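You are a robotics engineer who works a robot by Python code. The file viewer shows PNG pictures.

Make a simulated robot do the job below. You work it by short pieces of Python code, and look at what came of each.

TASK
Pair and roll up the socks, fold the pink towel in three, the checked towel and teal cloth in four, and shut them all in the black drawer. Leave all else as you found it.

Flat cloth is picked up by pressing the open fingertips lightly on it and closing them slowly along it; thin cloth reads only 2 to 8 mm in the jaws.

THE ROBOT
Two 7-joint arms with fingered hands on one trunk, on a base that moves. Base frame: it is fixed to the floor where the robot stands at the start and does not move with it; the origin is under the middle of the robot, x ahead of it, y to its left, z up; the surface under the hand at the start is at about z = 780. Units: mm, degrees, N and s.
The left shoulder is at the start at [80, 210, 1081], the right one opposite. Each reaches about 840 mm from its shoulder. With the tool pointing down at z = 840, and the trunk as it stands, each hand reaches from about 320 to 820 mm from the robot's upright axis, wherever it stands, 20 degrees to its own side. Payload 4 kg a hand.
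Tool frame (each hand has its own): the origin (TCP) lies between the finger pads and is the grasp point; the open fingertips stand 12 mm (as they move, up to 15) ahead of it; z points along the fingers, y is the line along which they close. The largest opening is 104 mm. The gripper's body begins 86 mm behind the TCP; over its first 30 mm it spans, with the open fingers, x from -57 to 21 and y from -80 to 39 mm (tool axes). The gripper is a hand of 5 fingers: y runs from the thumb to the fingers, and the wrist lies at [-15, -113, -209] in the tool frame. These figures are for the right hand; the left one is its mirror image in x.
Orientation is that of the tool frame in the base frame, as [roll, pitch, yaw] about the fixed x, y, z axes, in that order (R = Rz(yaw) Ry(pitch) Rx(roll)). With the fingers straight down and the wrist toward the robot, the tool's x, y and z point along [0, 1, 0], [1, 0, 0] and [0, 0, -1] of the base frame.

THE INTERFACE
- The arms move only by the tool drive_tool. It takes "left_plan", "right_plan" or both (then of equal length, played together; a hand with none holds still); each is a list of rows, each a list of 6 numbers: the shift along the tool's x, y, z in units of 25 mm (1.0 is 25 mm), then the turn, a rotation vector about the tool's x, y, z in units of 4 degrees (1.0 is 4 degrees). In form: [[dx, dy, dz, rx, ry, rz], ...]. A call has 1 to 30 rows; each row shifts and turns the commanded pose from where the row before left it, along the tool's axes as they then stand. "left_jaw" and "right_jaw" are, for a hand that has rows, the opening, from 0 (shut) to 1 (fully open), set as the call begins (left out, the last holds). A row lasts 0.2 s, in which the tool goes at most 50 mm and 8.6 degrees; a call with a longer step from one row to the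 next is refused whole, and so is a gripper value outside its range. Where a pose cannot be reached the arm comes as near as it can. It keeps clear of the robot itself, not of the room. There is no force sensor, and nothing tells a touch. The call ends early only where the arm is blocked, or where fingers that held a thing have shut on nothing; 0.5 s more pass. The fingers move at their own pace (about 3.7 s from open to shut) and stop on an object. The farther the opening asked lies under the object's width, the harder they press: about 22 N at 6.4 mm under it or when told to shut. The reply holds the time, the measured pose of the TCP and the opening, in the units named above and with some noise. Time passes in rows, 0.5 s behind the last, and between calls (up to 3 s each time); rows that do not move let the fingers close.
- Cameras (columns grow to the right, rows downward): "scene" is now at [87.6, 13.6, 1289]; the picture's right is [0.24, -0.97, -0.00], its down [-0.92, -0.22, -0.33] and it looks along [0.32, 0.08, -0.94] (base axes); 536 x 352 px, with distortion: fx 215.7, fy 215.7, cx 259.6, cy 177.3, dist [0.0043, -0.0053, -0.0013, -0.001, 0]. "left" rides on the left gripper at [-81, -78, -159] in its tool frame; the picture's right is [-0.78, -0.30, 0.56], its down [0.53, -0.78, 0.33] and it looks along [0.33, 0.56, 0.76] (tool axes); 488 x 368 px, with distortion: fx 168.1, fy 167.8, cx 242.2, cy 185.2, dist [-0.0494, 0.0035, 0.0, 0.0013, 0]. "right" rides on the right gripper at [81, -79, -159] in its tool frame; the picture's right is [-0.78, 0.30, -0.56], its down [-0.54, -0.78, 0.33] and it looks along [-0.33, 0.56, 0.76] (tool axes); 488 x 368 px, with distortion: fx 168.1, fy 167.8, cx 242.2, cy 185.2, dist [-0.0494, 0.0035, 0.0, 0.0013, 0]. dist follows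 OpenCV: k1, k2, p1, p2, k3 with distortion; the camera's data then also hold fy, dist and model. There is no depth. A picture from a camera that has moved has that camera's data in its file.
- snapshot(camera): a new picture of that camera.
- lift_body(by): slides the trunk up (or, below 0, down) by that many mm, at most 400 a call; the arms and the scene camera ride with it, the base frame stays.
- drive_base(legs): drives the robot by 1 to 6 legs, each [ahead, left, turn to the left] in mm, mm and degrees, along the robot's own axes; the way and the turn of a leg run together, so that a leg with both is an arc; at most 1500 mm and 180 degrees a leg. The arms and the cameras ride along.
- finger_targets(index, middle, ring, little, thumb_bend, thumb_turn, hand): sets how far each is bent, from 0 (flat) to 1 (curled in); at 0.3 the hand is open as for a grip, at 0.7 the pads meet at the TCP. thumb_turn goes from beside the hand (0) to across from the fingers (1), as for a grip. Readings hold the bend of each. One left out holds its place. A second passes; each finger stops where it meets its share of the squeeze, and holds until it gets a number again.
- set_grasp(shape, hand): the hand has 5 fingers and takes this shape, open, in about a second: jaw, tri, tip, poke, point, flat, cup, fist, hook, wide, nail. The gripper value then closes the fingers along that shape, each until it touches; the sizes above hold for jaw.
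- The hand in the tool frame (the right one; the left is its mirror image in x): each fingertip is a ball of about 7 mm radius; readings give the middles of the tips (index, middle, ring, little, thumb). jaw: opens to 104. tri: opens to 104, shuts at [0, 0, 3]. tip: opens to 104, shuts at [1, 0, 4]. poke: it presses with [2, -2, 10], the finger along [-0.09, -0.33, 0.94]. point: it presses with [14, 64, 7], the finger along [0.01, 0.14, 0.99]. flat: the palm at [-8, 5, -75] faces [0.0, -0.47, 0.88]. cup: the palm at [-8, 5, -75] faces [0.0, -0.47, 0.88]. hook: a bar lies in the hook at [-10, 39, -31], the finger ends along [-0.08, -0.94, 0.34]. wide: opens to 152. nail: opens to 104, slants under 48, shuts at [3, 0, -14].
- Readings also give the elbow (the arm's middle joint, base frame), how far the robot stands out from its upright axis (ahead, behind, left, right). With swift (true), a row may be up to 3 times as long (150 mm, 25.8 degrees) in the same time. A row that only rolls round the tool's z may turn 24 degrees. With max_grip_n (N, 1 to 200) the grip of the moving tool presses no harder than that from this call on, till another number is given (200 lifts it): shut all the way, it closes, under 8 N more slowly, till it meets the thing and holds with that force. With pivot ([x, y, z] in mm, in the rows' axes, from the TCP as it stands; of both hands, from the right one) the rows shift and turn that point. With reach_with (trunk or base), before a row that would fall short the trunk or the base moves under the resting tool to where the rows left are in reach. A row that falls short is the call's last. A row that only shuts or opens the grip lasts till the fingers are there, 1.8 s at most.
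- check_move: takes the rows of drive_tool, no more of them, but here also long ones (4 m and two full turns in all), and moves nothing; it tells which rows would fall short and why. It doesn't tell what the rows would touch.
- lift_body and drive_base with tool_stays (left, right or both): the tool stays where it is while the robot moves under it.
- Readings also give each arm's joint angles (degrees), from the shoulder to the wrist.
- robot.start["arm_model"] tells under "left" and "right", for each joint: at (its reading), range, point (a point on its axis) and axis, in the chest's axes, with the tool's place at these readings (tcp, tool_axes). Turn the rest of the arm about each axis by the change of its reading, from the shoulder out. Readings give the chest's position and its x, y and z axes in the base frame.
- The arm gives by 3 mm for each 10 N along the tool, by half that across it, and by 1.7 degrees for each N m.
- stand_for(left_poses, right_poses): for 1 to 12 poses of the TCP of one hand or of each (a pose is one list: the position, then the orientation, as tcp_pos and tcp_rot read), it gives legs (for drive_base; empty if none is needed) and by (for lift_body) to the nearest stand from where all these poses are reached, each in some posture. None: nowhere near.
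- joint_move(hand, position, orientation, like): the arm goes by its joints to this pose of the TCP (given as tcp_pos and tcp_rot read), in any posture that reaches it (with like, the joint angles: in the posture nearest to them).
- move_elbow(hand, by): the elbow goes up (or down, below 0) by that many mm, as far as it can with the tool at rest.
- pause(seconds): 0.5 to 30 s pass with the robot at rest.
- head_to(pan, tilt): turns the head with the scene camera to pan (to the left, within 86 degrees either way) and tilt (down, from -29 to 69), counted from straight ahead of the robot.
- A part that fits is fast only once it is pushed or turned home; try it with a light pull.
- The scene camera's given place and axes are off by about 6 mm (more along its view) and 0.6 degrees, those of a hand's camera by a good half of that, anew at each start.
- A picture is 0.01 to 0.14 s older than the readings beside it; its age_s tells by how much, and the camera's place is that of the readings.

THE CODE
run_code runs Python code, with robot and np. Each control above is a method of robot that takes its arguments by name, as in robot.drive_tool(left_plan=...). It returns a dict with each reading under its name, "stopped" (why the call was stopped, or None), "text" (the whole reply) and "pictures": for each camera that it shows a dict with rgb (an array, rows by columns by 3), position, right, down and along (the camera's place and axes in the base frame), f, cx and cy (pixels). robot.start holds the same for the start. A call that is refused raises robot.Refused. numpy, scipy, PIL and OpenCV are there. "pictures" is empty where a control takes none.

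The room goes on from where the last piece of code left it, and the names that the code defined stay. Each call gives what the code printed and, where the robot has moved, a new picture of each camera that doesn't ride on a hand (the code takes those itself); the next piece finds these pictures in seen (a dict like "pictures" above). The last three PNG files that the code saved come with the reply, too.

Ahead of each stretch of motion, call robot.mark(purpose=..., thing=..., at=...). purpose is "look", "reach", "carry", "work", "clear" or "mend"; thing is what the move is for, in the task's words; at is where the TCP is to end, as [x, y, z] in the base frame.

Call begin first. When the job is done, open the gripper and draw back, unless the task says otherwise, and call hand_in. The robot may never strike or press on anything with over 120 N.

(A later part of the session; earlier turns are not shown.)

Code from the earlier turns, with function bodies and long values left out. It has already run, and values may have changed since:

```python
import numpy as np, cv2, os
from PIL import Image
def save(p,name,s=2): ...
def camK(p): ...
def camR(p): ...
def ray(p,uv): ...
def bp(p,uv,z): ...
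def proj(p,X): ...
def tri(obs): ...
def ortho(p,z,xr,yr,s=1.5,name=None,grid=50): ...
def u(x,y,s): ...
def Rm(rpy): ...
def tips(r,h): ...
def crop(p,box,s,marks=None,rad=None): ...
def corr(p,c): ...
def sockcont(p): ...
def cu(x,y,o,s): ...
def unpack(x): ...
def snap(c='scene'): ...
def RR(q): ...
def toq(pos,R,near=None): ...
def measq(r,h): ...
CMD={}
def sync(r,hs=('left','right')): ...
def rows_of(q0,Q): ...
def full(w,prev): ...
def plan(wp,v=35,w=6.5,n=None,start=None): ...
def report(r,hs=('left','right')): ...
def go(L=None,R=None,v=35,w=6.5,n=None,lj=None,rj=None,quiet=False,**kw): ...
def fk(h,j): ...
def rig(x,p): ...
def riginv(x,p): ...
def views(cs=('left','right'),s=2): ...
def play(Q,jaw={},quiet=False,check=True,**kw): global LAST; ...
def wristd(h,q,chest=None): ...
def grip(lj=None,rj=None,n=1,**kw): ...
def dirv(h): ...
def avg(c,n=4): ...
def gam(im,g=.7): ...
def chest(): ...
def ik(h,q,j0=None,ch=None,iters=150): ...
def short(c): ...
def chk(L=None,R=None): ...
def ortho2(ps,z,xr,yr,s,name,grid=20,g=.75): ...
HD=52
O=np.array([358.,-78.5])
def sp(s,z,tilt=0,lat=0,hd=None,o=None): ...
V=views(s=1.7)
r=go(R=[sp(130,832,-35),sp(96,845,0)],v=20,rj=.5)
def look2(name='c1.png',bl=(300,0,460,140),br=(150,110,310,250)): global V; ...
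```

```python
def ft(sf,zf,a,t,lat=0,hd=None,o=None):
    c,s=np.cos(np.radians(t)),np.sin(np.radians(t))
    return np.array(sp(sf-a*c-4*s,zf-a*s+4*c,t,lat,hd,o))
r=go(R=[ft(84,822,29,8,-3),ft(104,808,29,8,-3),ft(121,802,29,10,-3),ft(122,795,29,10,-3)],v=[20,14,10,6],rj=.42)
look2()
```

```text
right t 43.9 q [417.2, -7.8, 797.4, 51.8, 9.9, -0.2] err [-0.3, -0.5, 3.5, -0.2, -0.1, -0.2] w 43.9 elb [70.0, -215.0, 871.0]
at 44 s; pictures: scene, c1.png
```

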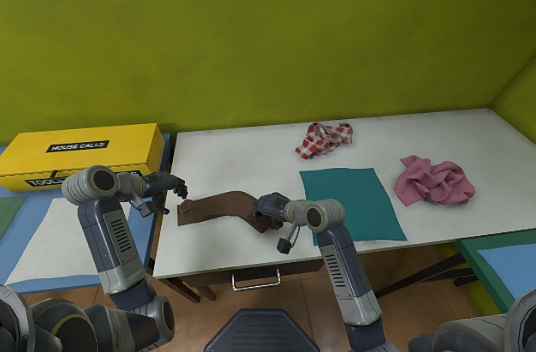

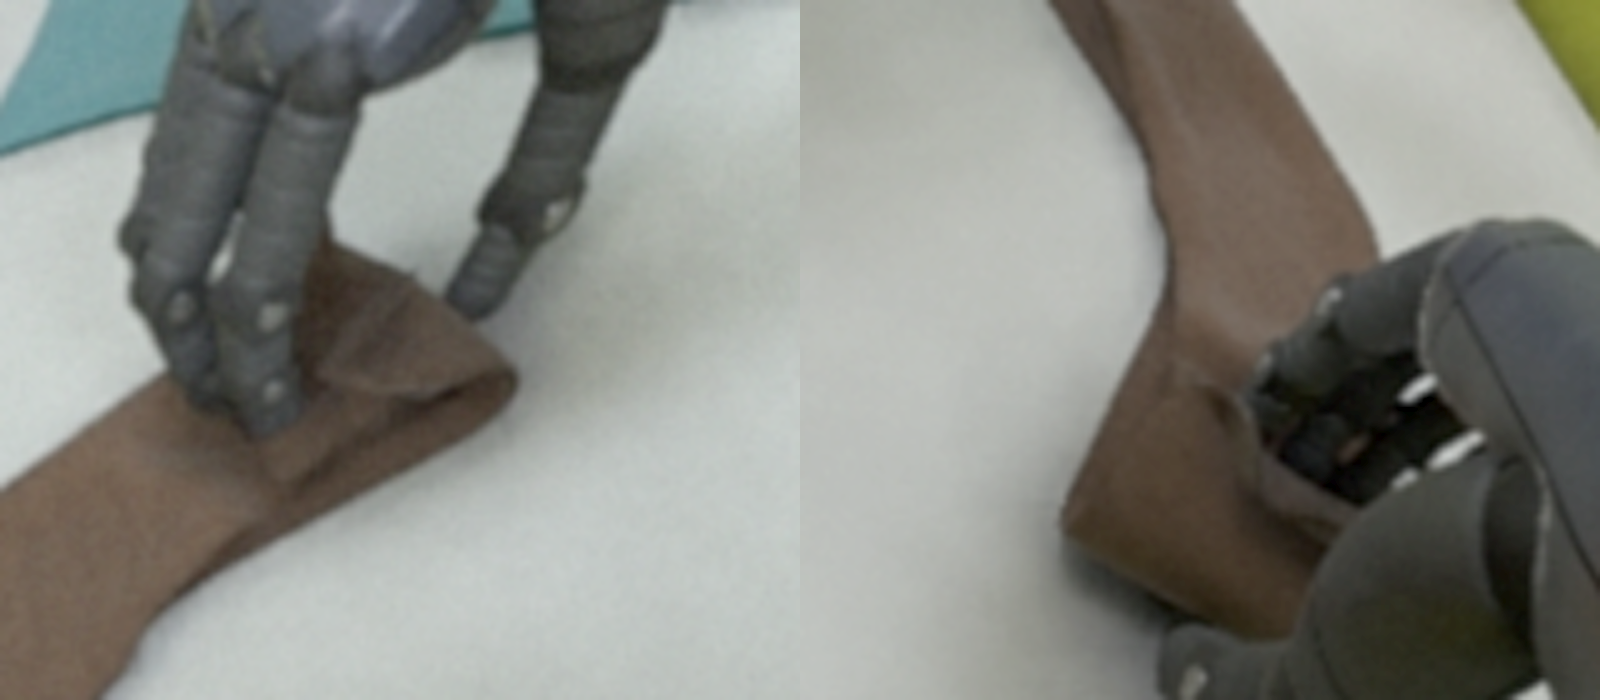

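```python
def flip(sf,zf,a0,a1,t0,t1,lat,jaw,hd=None,o=None,hold=2,rise=4,h='right',gn=8):
    Q=[];a=a0;t=t0;i=0
    while t>t1+1e-6 or a>a1:
        i+=1; a=max(a1,a-2.8)
        if i>hold: t=max(t1,t-8)
        Q.append(ft(sf,zf+rise*(t0-t)/(t0-t1),a,t,lat,hd,o))
    return play({h:np.array(Q)},{h:jaw},max_grip_n=gn)
r=flip(122,796,29,12,10,-42,-3,0.05)
print(r['right_fingertips'])
look2(br=(150,130,310,270))
```

```text
right t 46.5 q [431.0, 10.9, 812.1, 51.8, -42.0, -0.1] err [-0.6, 0.0, 1.1, -0.2, 0.0, -0.1] w 5.3 elb [264.0, -144.0, 942.0]
[[6.1, 8.7, 4.0], [-10.9, 9.1, 3.6], [-28.2, 4.1, 0.3], [-42.9, 6.0, -12.4], [0.3, -9.7, 2.9]]
at 47 s; pictures: scene, c1.png
```

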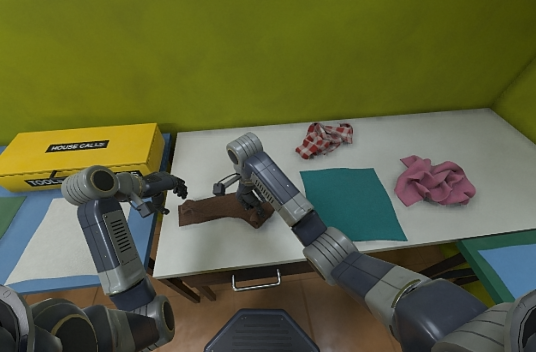

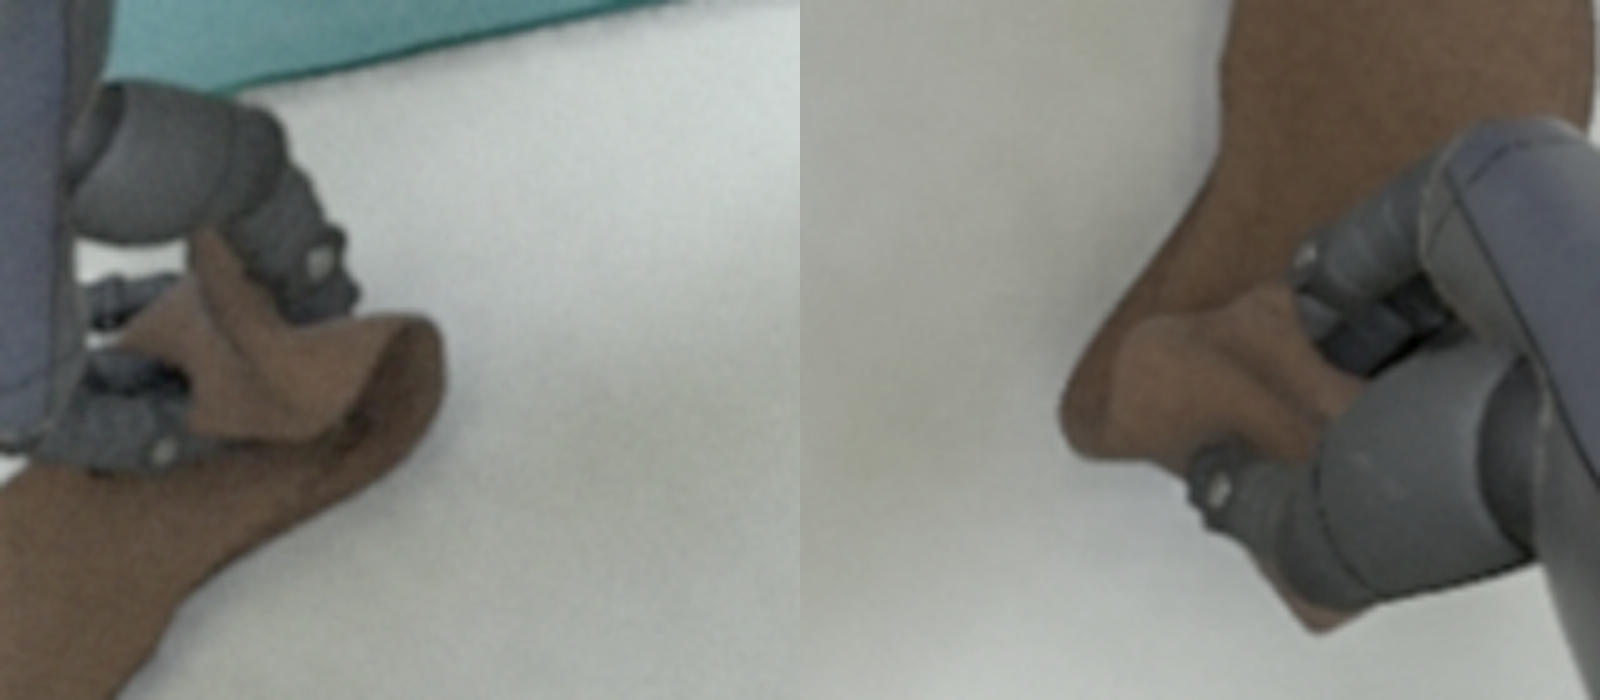

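```python
r=go(R=sp(124,807,-45,-3),n=2)
r=go(R=sp(140,811,-45,-3),n=4,rj=.18)
r=go(R=[sp(160,828,-35,-3),sp(125,848,0,-3)],v=20,rj=.3)
look2(bl=(280,10,440,150),br=(150,140,310,280))
ortho2([V['right'],V['left']],790,(360,540),(-60,120),4,'o1.png')
```

```text
right t 47.6 q [436.3, 17.5, 807.9, 52.0, -45.1, 0.1] err [-0.4, 0.1, 0.9, 0.0, -0.1, 0.1] w 2.3 elb [273.0, -133.0, 954.0]
right t 48.8 q [446.7, 29.6, 811.6, 51.9, -45.1, 0.1] err [0.1, -0.4, 0.6, -0.1, -0.1, 0.1] w 18.2 elb [282.0, -122.0, 967.0]
right t 50.7 q [437.5, 17.2, 848.7, 51.9, -0.0, -0.2] err [0.2, -1.0, 0.7, -0.1, -0.0, -0.2] w 29.4 elb [162.0, -197.0, 882.0]
at 51 s; pictures: scene, c1.png, o1.png
```

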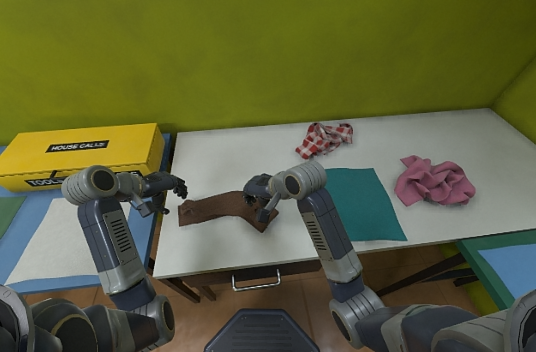

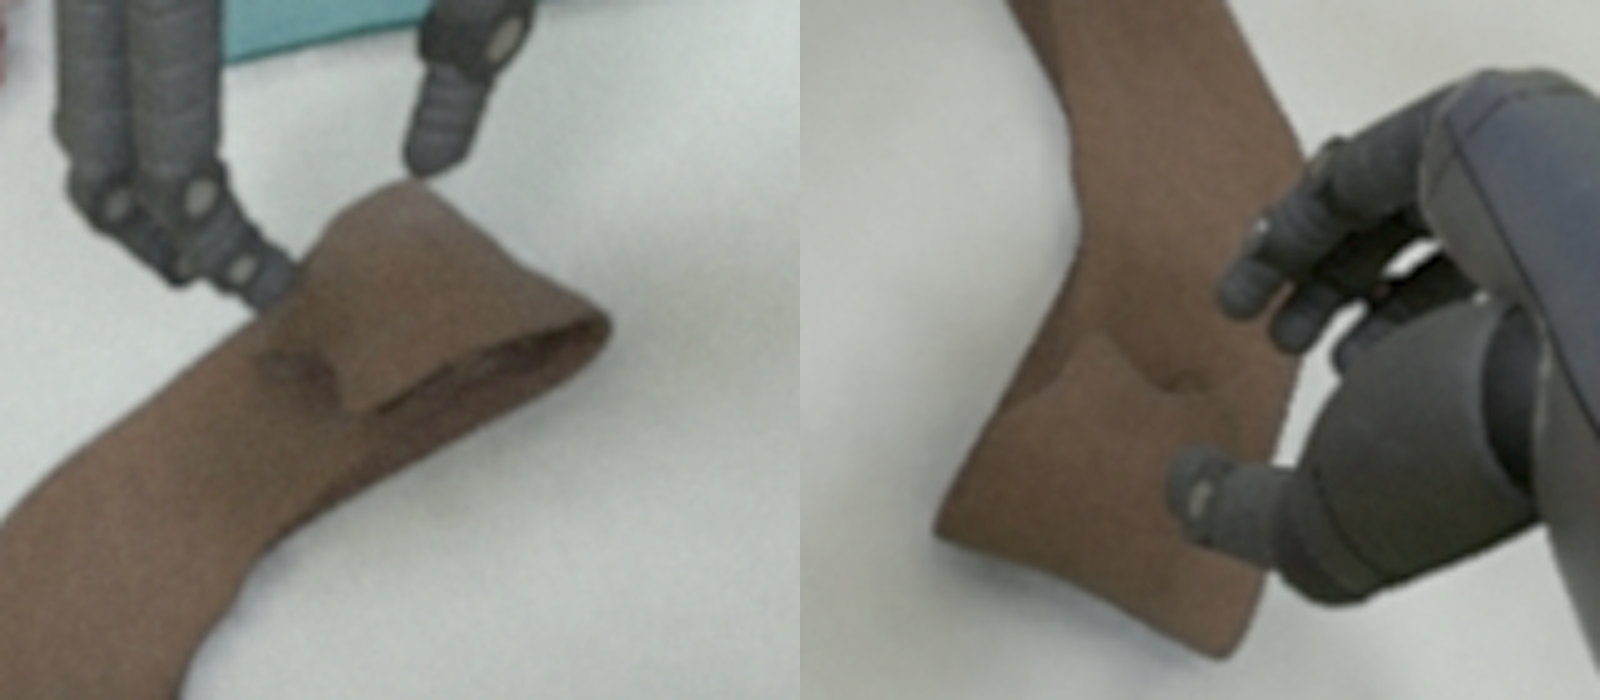

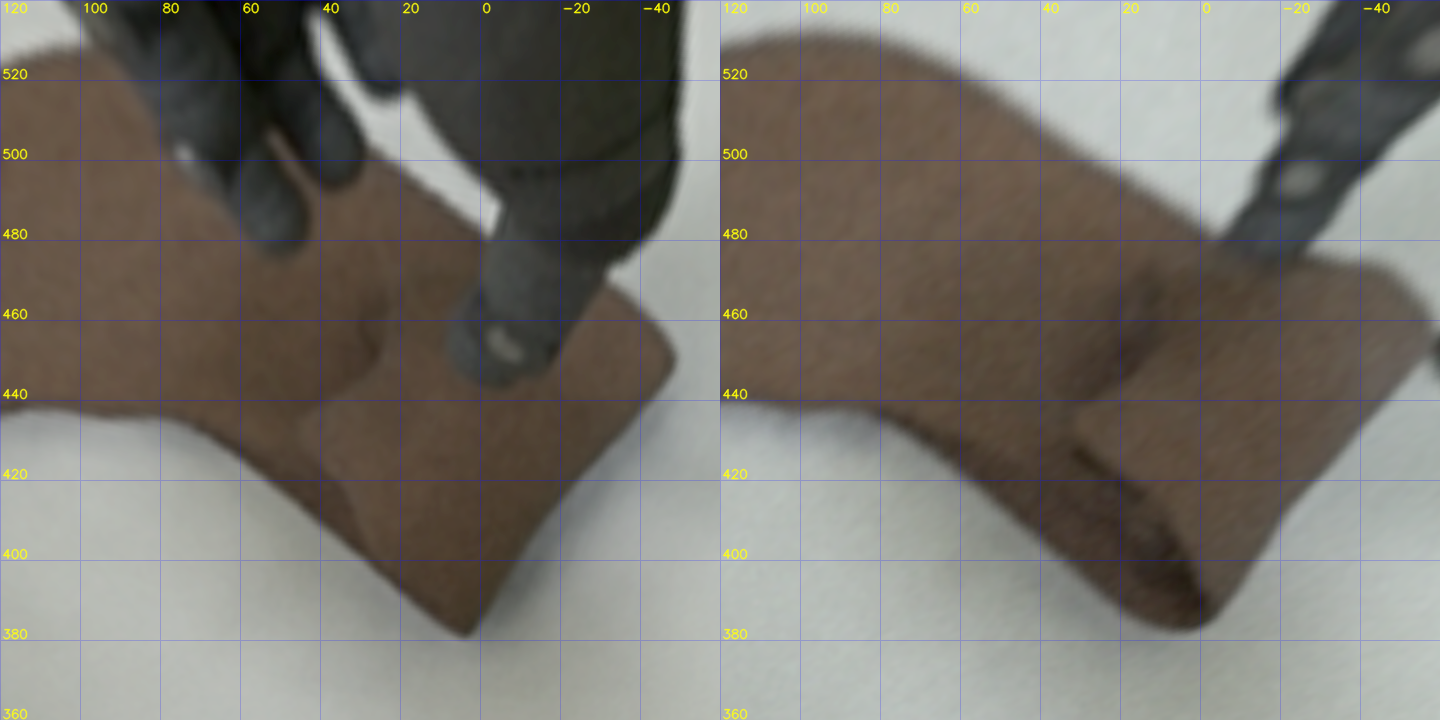

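```python
r=go(R=[ft(110,820,19,10,-3),ft(110,793,19,12,-3)],v=[18,9],rj=.23)
r=go(R=ft(110,793,9,10,-3),n=4,rj=0,max_grip_n=12)
r=grip(rj=0); print(r['right_fingertips'])
r=go(R=[ft(114,812,9,-8,-3),ft(128,826,9,-30,-3)],v=10,w=7)
look2(bl=(280,0,440,140),br=(150,140,310,280))
```

```text
right t 52.2 q [415.7, -10.1, 796.5, 51.9, 12.1, -0.1] err [-0.4, -1.1, 3.5, -0.1, 0.1, -0.1] w 24.4 elb [60.0, -215.0, 871.0]
right t 54.0 q [422.0, -1.7, 798.4, 51.9, 10.5, 0.1] err [-0.2, -0.5, 3.0, -0.1, 0.5, 0.1] w 0.0 elb [75.0, -214.0, 871.0]
right t 54.9 q [421.8, -1.8, 798.4, 51.9, 10.5, 0.1] err [-0.4, -0.6, 3.0, -0.1, 0.5, 0.1] w 0.0 elb [75.0, -214.0, 871.0]
[[6.5, 5.4, 5.4], [-10.7, 6.0, 4.0], [-26.6, 0.2, 1.5], [-43.3, 1.4, -12.3], [0.1, -10.0, 3.8]]
right t 56.7 q [435.2, 15.9, 834.6, 51.7, -30.2, -0.0] err [-0.4, -0.1, 0.6, -0.3, -0.2, -0.0] w 0.0 elb [247.0, -157.0, 927.0]
at 57 s; pictures: scene, c1.png
```

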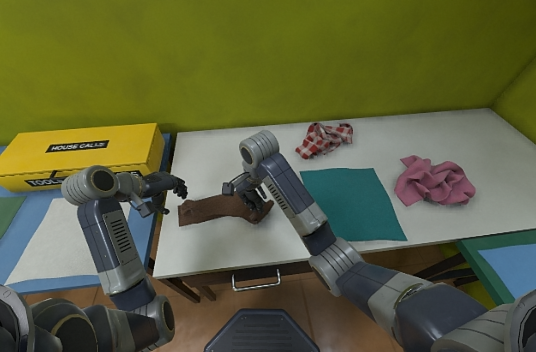

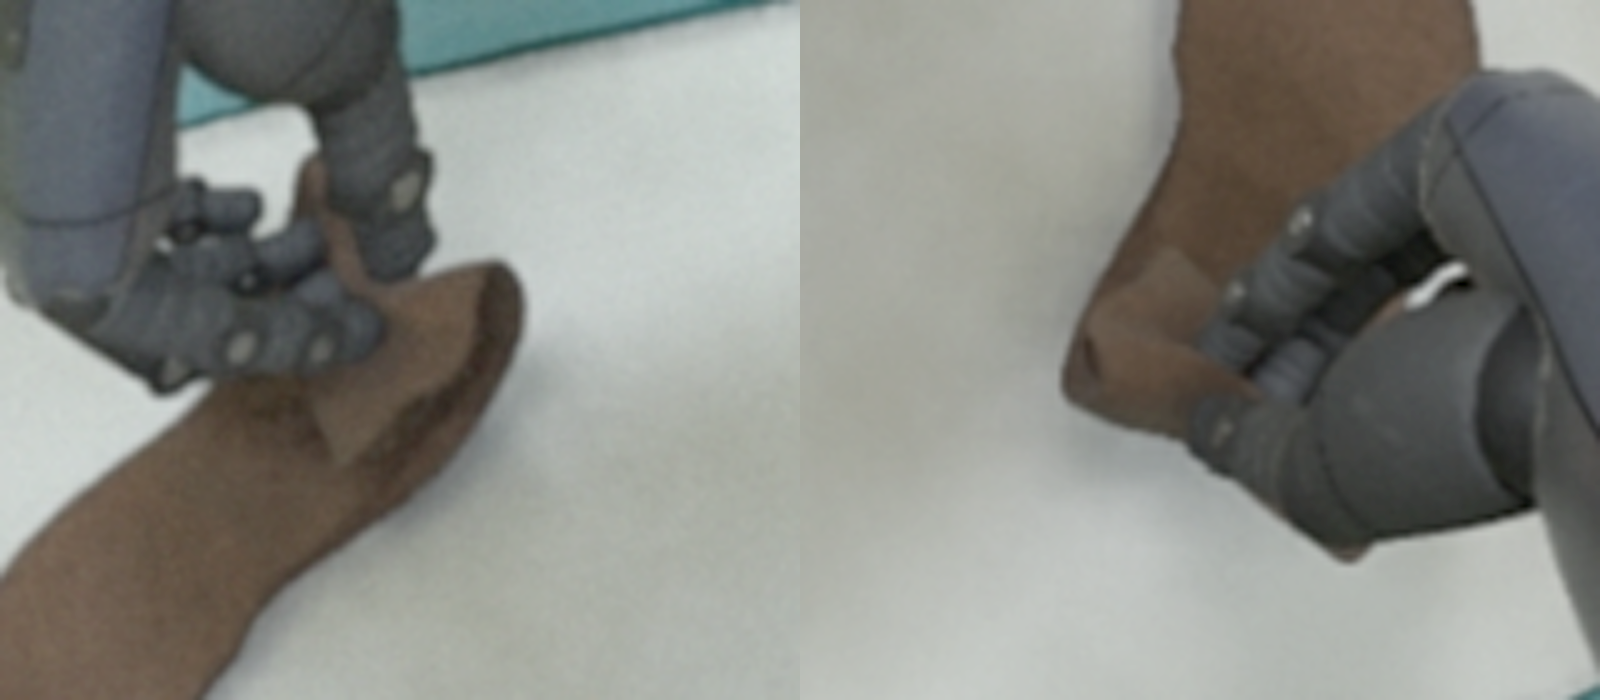

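```python
def withhd(q,hd): q=np.array(q,float); q[3]=hd; return q
r=go(R=[withhd(ft(152,828,9,-42,-3),55),withhd(ft(170,816,9,-45,-2),59),withhd(ft(178,803,9,-45,-1),61)],v=9)
look2(bl=(250,10,410,150),br=(150,140,310,280))
```

```text
right t 58.9 q [466.1, 58.4, 812.8, 60.8, -45.4, 0.1] err [-0.1, 0.0, 0.6, -0.2, -0.4, 0.1] w 0.0 elb [296.0, -95.0, 996.0]
at 61 s; pictures: scene, c1.png
```

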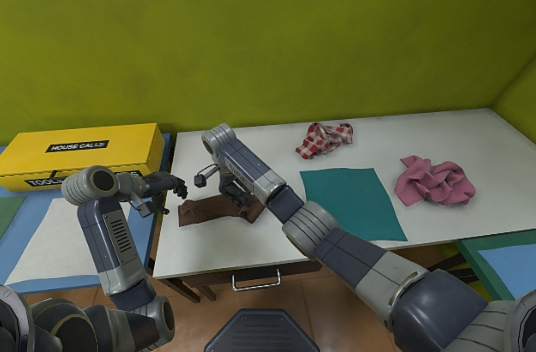

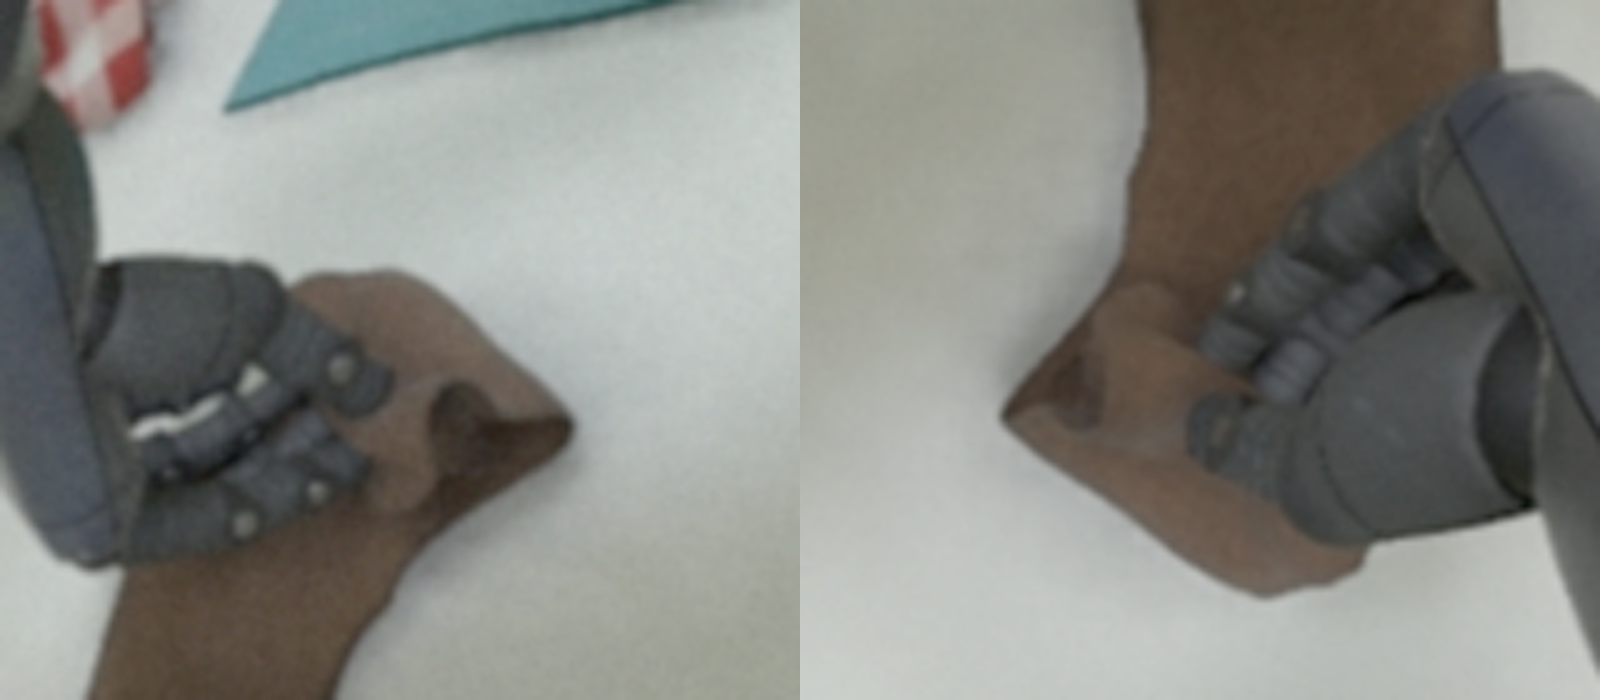

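```python
q=CMD['right'].copy(); d=np.r_[dirv(63),0,0,0,0]
r=go(R=q+d*8+[0,0,-4,2,0,0],n=2)
q=CMD['right'].copy()
r=go(R=q+d*12+[0,0,3,0,0,0],n=4,rj=.18)
q=CMD['right'].copy()
r=go(R=[q+d*14+[0,0,18,0,10,0],q-d*22+[0,0,42,0,45,0]],v=20,rj=.25)
look2(bl=(250,20,410,160),br=(150,140,310,280))
ortho2([V['right'],V['left']],795,(390,570),(-20,160),4,'o1.png')
```

```text
right t 61.8 q [469.5, 65.7, 809.2, 63.3, -45.2, 0.3] err [-0.3, 0.2, 1.0, 0.3, -0.2, 0.3] w 0.0 elb [297.0, -89.0, 1002.0]
right t 63.2 q [475.0, 76.2, 812.1, 63.3, -45.1, 0.4] err [-0.3, 0.0, 0.9, 0.3, -0.1, 0.4] w 19.1 elb [301.0, -79.0, 1016.0]
right t 65.1 q [465.3, 55.8, 854.2, 63.1, 0.3, 0.0] err [0.0, -0.8, 1.0, 0.1, 0.3, 0.0] w 26.1 elb [205.0, -177.0, 900.0]
at 65 s; pictures: scene, c1.png, o1.png
```

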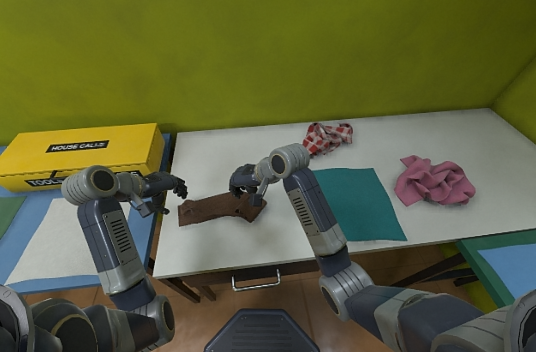

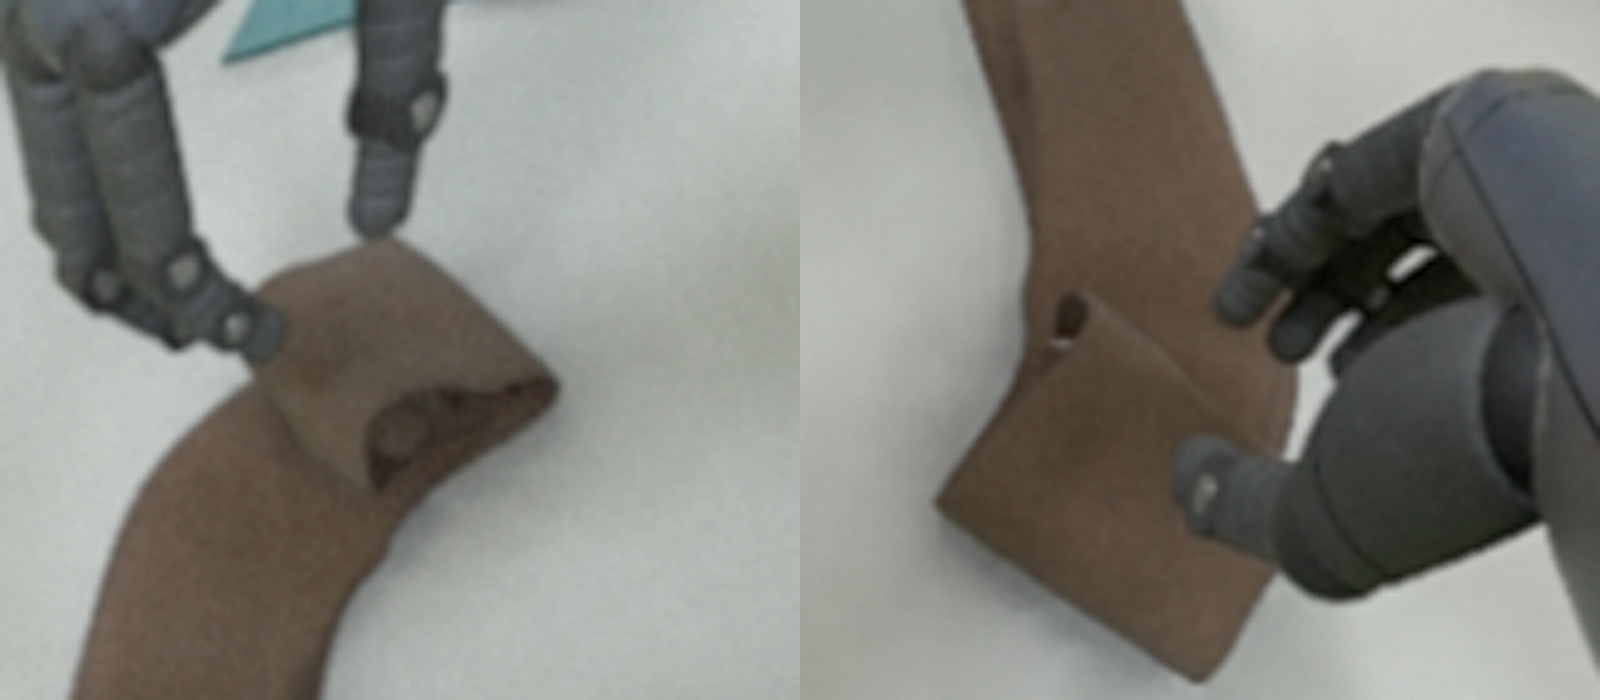

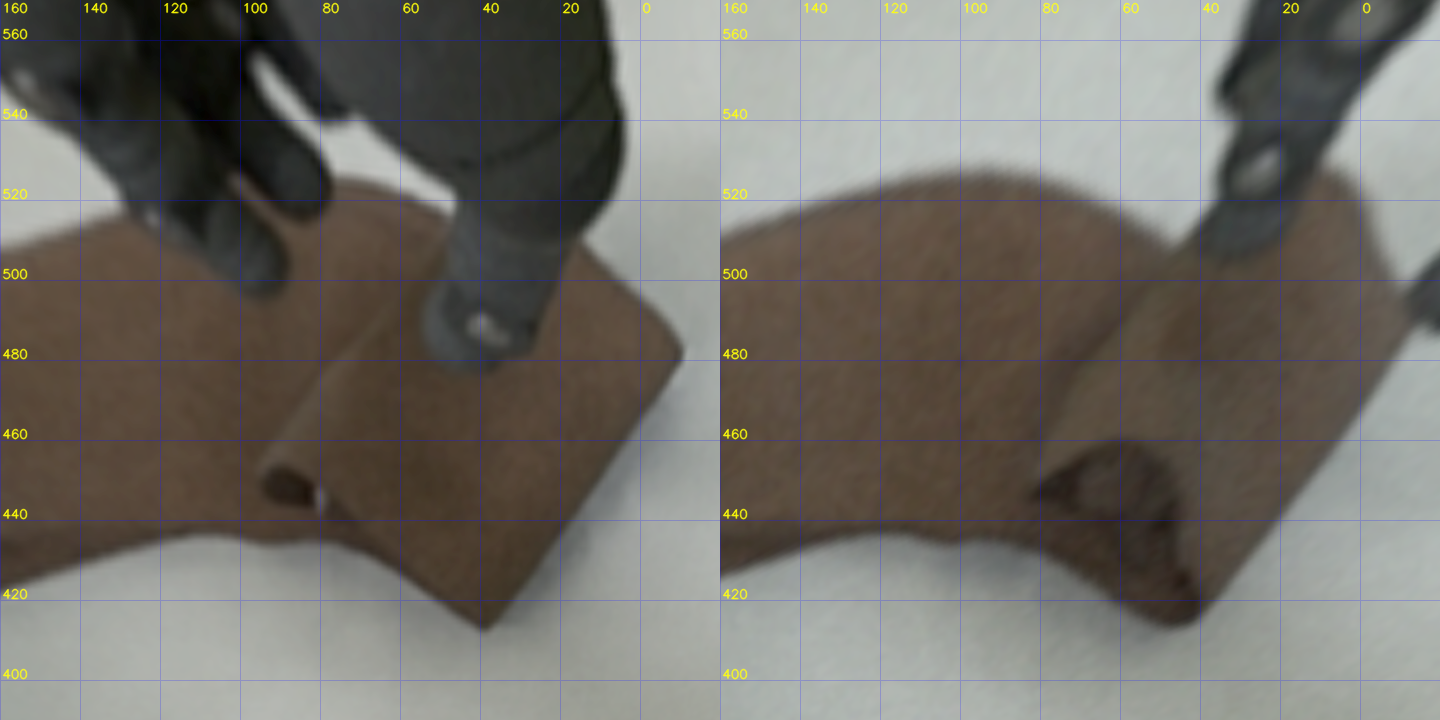

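```python
def fq(x,y,zf,a,hd,t): return ft(0,zf,a,t,0,hd,np.array([x,y],float))
ok=chk(R=[fq(468,48,796,23,56,13),fq(483,112,808,10,82,-38),fq(482,135,815,18,86,-38)])
if ok:
    r=go(R=[fq(468,48,828,23,57,10),fq(468,48,796,23,56,13)],v=[16,9],rj=.32)
    r=go(R=fq(468,48,796,10,56,10),n=5,rj=0,max_grip_n=12)
    r=grip(rj=0); print(r['right_fingertips'])
    r=go(R=[fq(471,53,816,10,58,-8),fq(478,68,830,10,64,-28),fq(483,92,829,10,74,-38)],v=10,w=7)
    look2(bl=(230,0,390,140),br=(150,140,310,280))
```

```text
['every row is in reach']
right t 66.8 q [454.8, 28.4, 798.1, 55.8, 13.1, -0.2] err [-0.2, -0.3, 3.4, -0.2, 0.1, -0.2] w 34.0 elb [111.0, -206.0, 872.0]
right t 68.7 q [462.2, 38.9, 802.7, 55.8, 10.5, -0.2] err [0.1, -0.4, 4.5, -0.2, 0.5, -0.2] w 0.0 elb [131.0, -201.0, 875.0]
right t 69.4 q [462.5, 39.0, 802.2, 55.8, 10.4, -0.2] err [0.4, -0.3, 4.0, -0.2, 0.4, -0.2] w 0.0 elb [132.0, -201.0, 875.0]
[[5.9, 5.2, 5.2], [-10.8, 5.7, 4.4], [-28.3, 0.6, 1.6], [-43.3, 2.2, -11.7], [-1.1, -13.8, 3.8]]
right t 72.0 q [480.9, 86.1, 838.9, 73.9, -38.2, 0.1] err [-0.6, -0.7, 0.6, -0.1, -0.2, 0.1] w 0.0 elb [299.0, -89.0, 1004.0]
at 72 s; pictures: scene, c1.png
```

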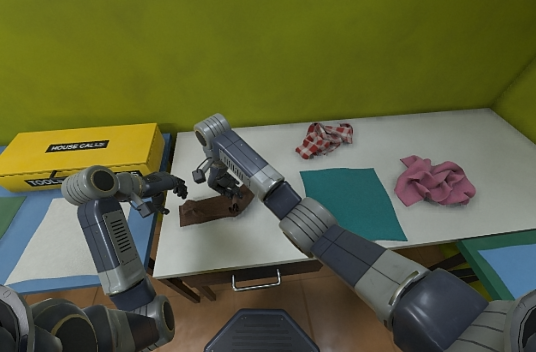

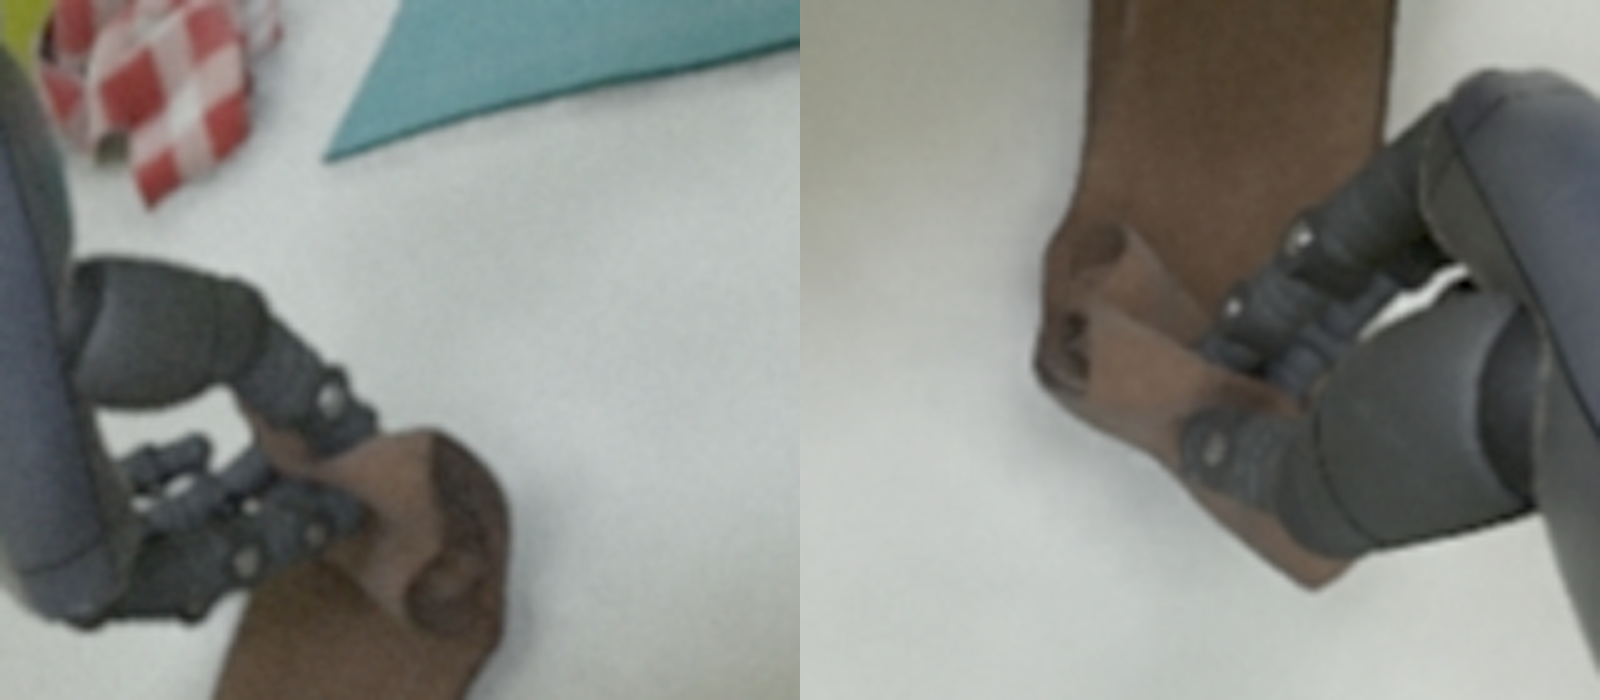

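```python
A=[fq(483,110,822,10,83,-38),fq(482,126,808,10,90,-38)]
if chk(R=A+[fq(481,148,806,17,91,-36)]):
    r=go(R=A,v=9)
    q=CMD['right'].copy(); d=np.r_[dirv(92),0,0,0,0]
    r=go(R=q+d*14+[0,0,2,0,2,0],n=4,rj=.2)
    q=CMD['right'].copy()
    r=go(R=[q+d*10+[0,0,20,0,12,0],[475,70,875,70,0,0],[470,-30,900,45,0,0]],v=[16,28,35],rj=.3)
    look2(bl=(220,30,380,170),br=(130,40,290,180))
    S=avg('scene')
    ortho2([S,V['left']],800,(390,570),(40,300),3,'o1.png')
```

```text
['every row is in reach']
right t 73.4 q [482.3, 120.1, 817.5, 89.8, -38.1, 0.1] err [0.3, -0.5, 0.2, -0.2, -0.1, 0.1] w 0.0 elb [296.0, -65.0, 1021.0]
right t 75.3 q [481.4, 134.5, 820.3, 90.2, -36.1, 0.4] err [-0.1, -0.1, 1.0, 0.2, -0.1, 0.4] w 22.1 elb [296.0, -59.0, 1027.0]
right t 78.0 q [470.1, -31.5, 900.3, 44.9, 0.1, -0.1] err [0.1, -1.5, 0.3, -0.1, 0.1, -0.1] w 30.7 elb [196.0, -184.0, 895.0]
at 78 s; pictures: scene, c1.png, o1.png
```

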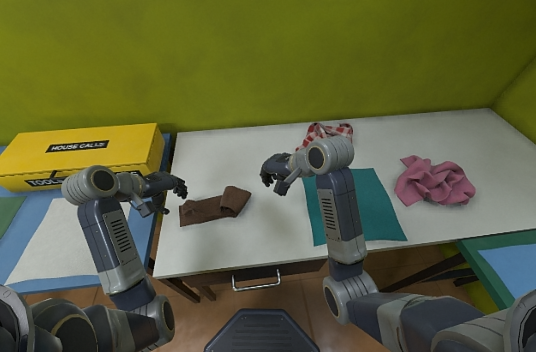

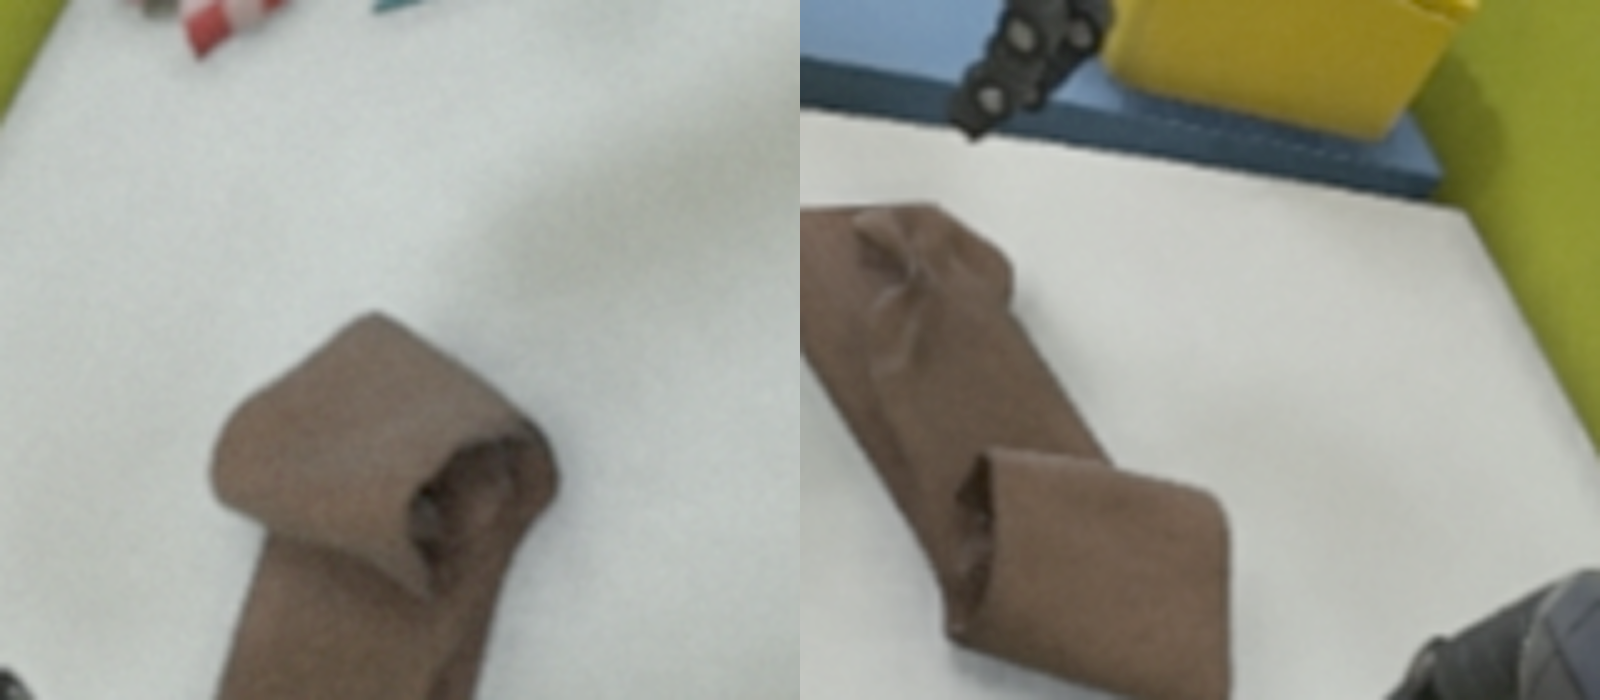

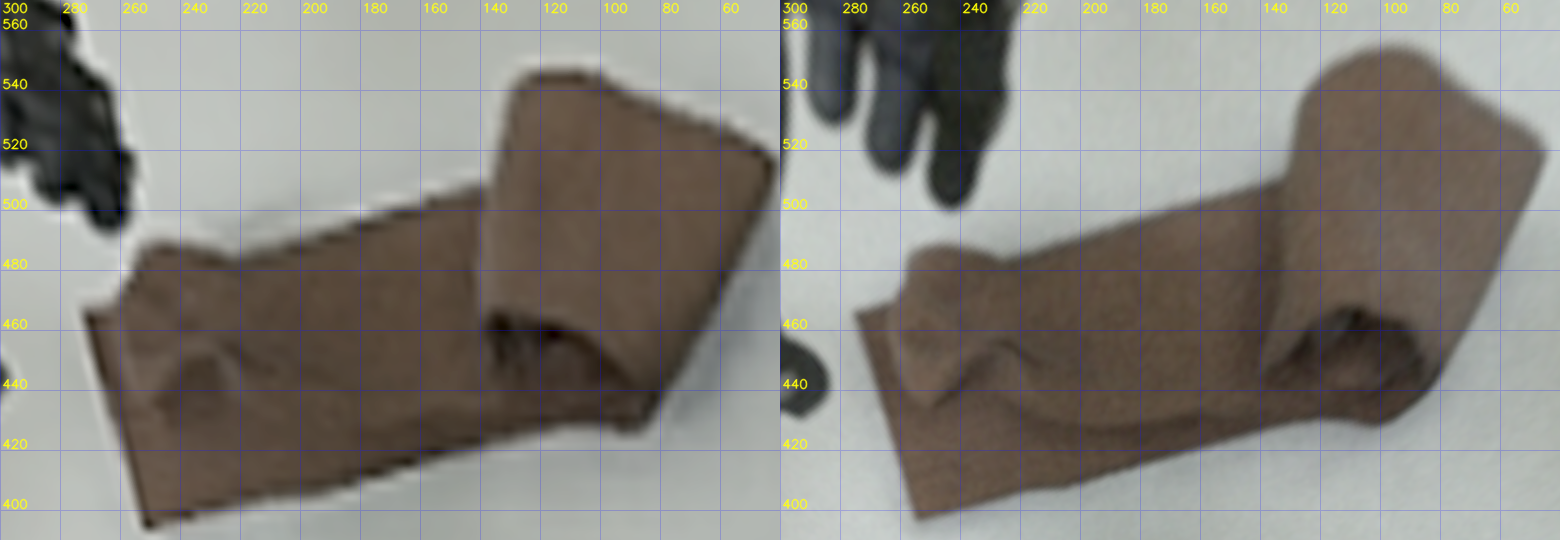

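```python
def tq(x,y,z,a,hd,t):
    q=np.array([0,0,0,hd,t,0.]); q[:3]=np.array([x,y,z])-RR(q)@np.array([0,-a,3.]); return q
A=[tq(478,130,862,25,-95,-10),tq(482,102,835,25,-110,-18),tq(482,102,802,25,-110,-20)]
B=[tq(483,108,820,10,-108,-2),tq(478,126,837,10,-100,20),tq(466,152,836,10,-88,33)]
if chk(L=A+B+[tq(449,188,812,10,-76,35)]):
    r=go(L=A,v=[30,18,9],lj=.35)
    r=go(L=tq(482,102,801,10,-110,-16),n=6,lj=0,max_grip_n=12)
    r=grip(lj=0); print(r['left_fingertips'])
    r=go(L=B,v=10,w=7)
    look2(bl=(170,130,330,270),br=(110,20,270,160))
```

```text
['every row is in reach']
left t 81.9 q [473.5, 77.4, 798.9, -110.0, -20.2, 0.1] err [-0.1, -1.6, 2.6, 0.0, -0.2, 0.1] w 37.3 elb [247.0, 227.0, 922.0]
left t 83.6 q [478.9, 91.5, 802.4, -110.2, -16.6, 0.1] err [0.5, -0.7, 1.3, -0.2, -0.6, 0.1] w 0.0 elb [248.0, 234.0, 923.0]
left t 84.4 q [479.0, 92.0, 802.9, -110.2, -16.2, -0.2] err [0.6, -0.2, 1.8, -0.2, -0.2, -0.2] w 0.0 elb [249.0, 234.0, 924.0]
[[-4.7, 5.1, 5.0], [11.8, 3.8, 5.4], [27.6, 0.7, 0.8], [43.4, 0.7, -12.5], [0.5, -15.0, 4.4]]
left t 86.7 q [466.1, 145.5, 845.1, -88.0, 32.7, 0.0] err [-0.1, 0.2, 1.1, -0.0, -0.3, 0.0] w 0.0 elb [197.0, 250.0, 897.0]
at 88 s; pictures: scene, c1.png
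```

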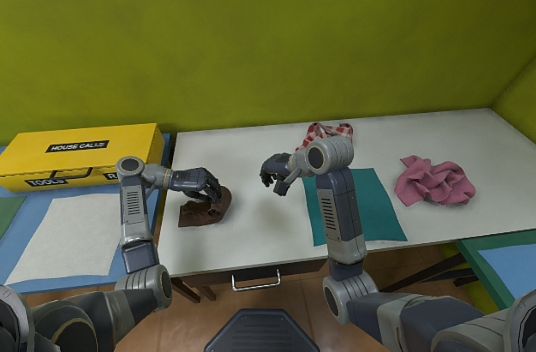

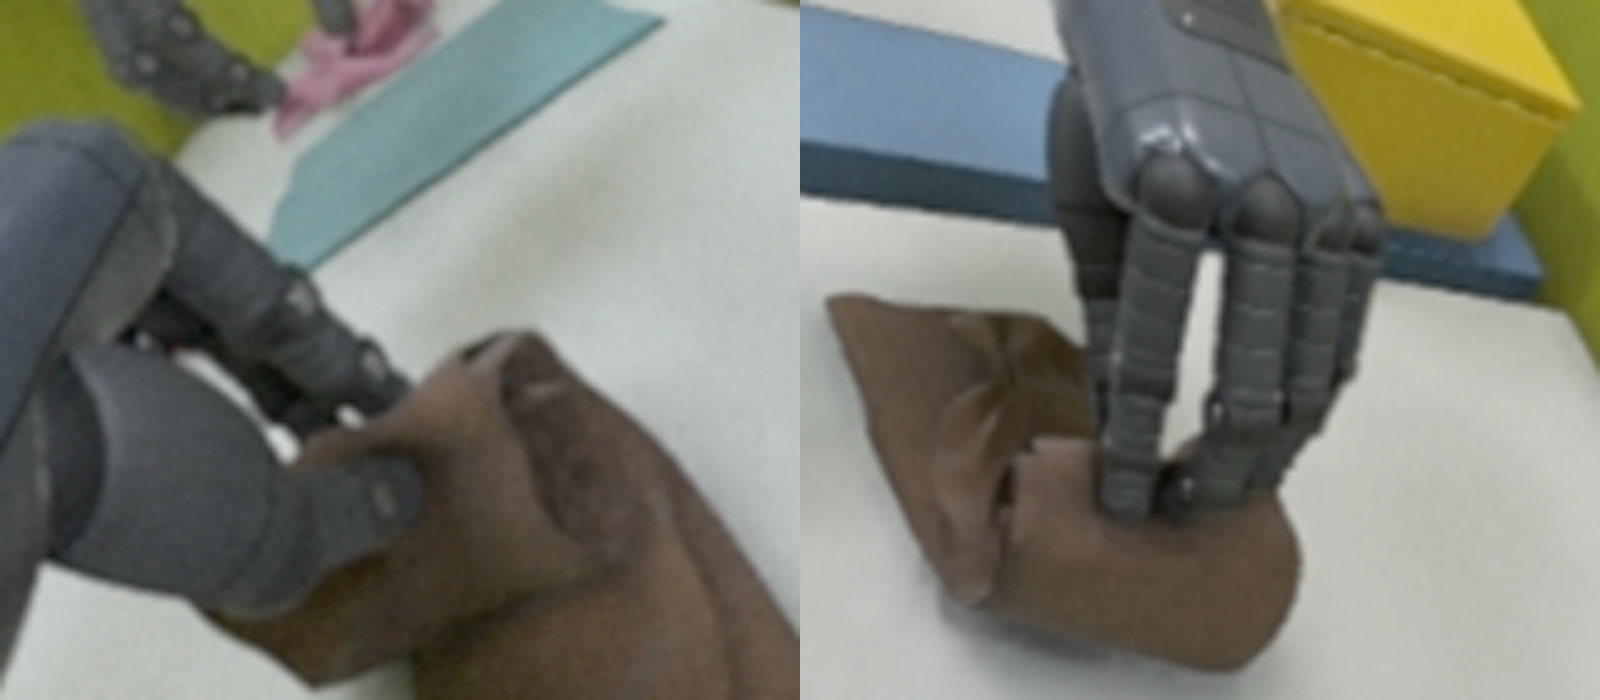

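```python
r=go(L=[tq(455,174,828,10,-80,35),tq(447,192,813,10,-74,35)],v=9)
q=CMD['left'].copy(); d=np.r_[dirv(105),0,0,0,0]
r=go(L=q+d*13+[0,0,2,0,-2,0],n=4,lj=.22)
q=CMD['left'].copy()
r=go(L=[q+d*12+[0,0,20,0,-10,0],q+d*0+[0,0,52,0,-40,0]],v=[16,22],lj=.35)
look2(bl=(170,150,330,290),br=(100,10,260,150))
S=avg('scene')
ortho2([S,V['left'],V['right']],800,(380,560),(100,300),2.6,'o1.png')
```

```text
left t 89.4 q [448.9, 185.4, 822.8, -74.1, 34.8, 0.1] err [0.1, -0.4, 1.6, -0.1, -0.2, 0.1] w 0.0 elb [150.0, 239.0, 880.0]
left t 90.6 q [445.7, 198.2, 824.3, -74.1, 32.9, 0.2] err [0.3, -0.1, 1.1, -0.1, -0.1, 0.2] w 25.1 elb [152.0, 243.0, 881.0]
left t 92.8 q [445.4, 198.3, 876.5, -73.9, -7.5, 0.0] err [-0.0, -0.0, 1.3, 0.1, -0.5, 0.0] w 37.0 elb [204.0, 274.0, 906.0]
at 93 s; pictures: scene, c1.png, o1.png
```

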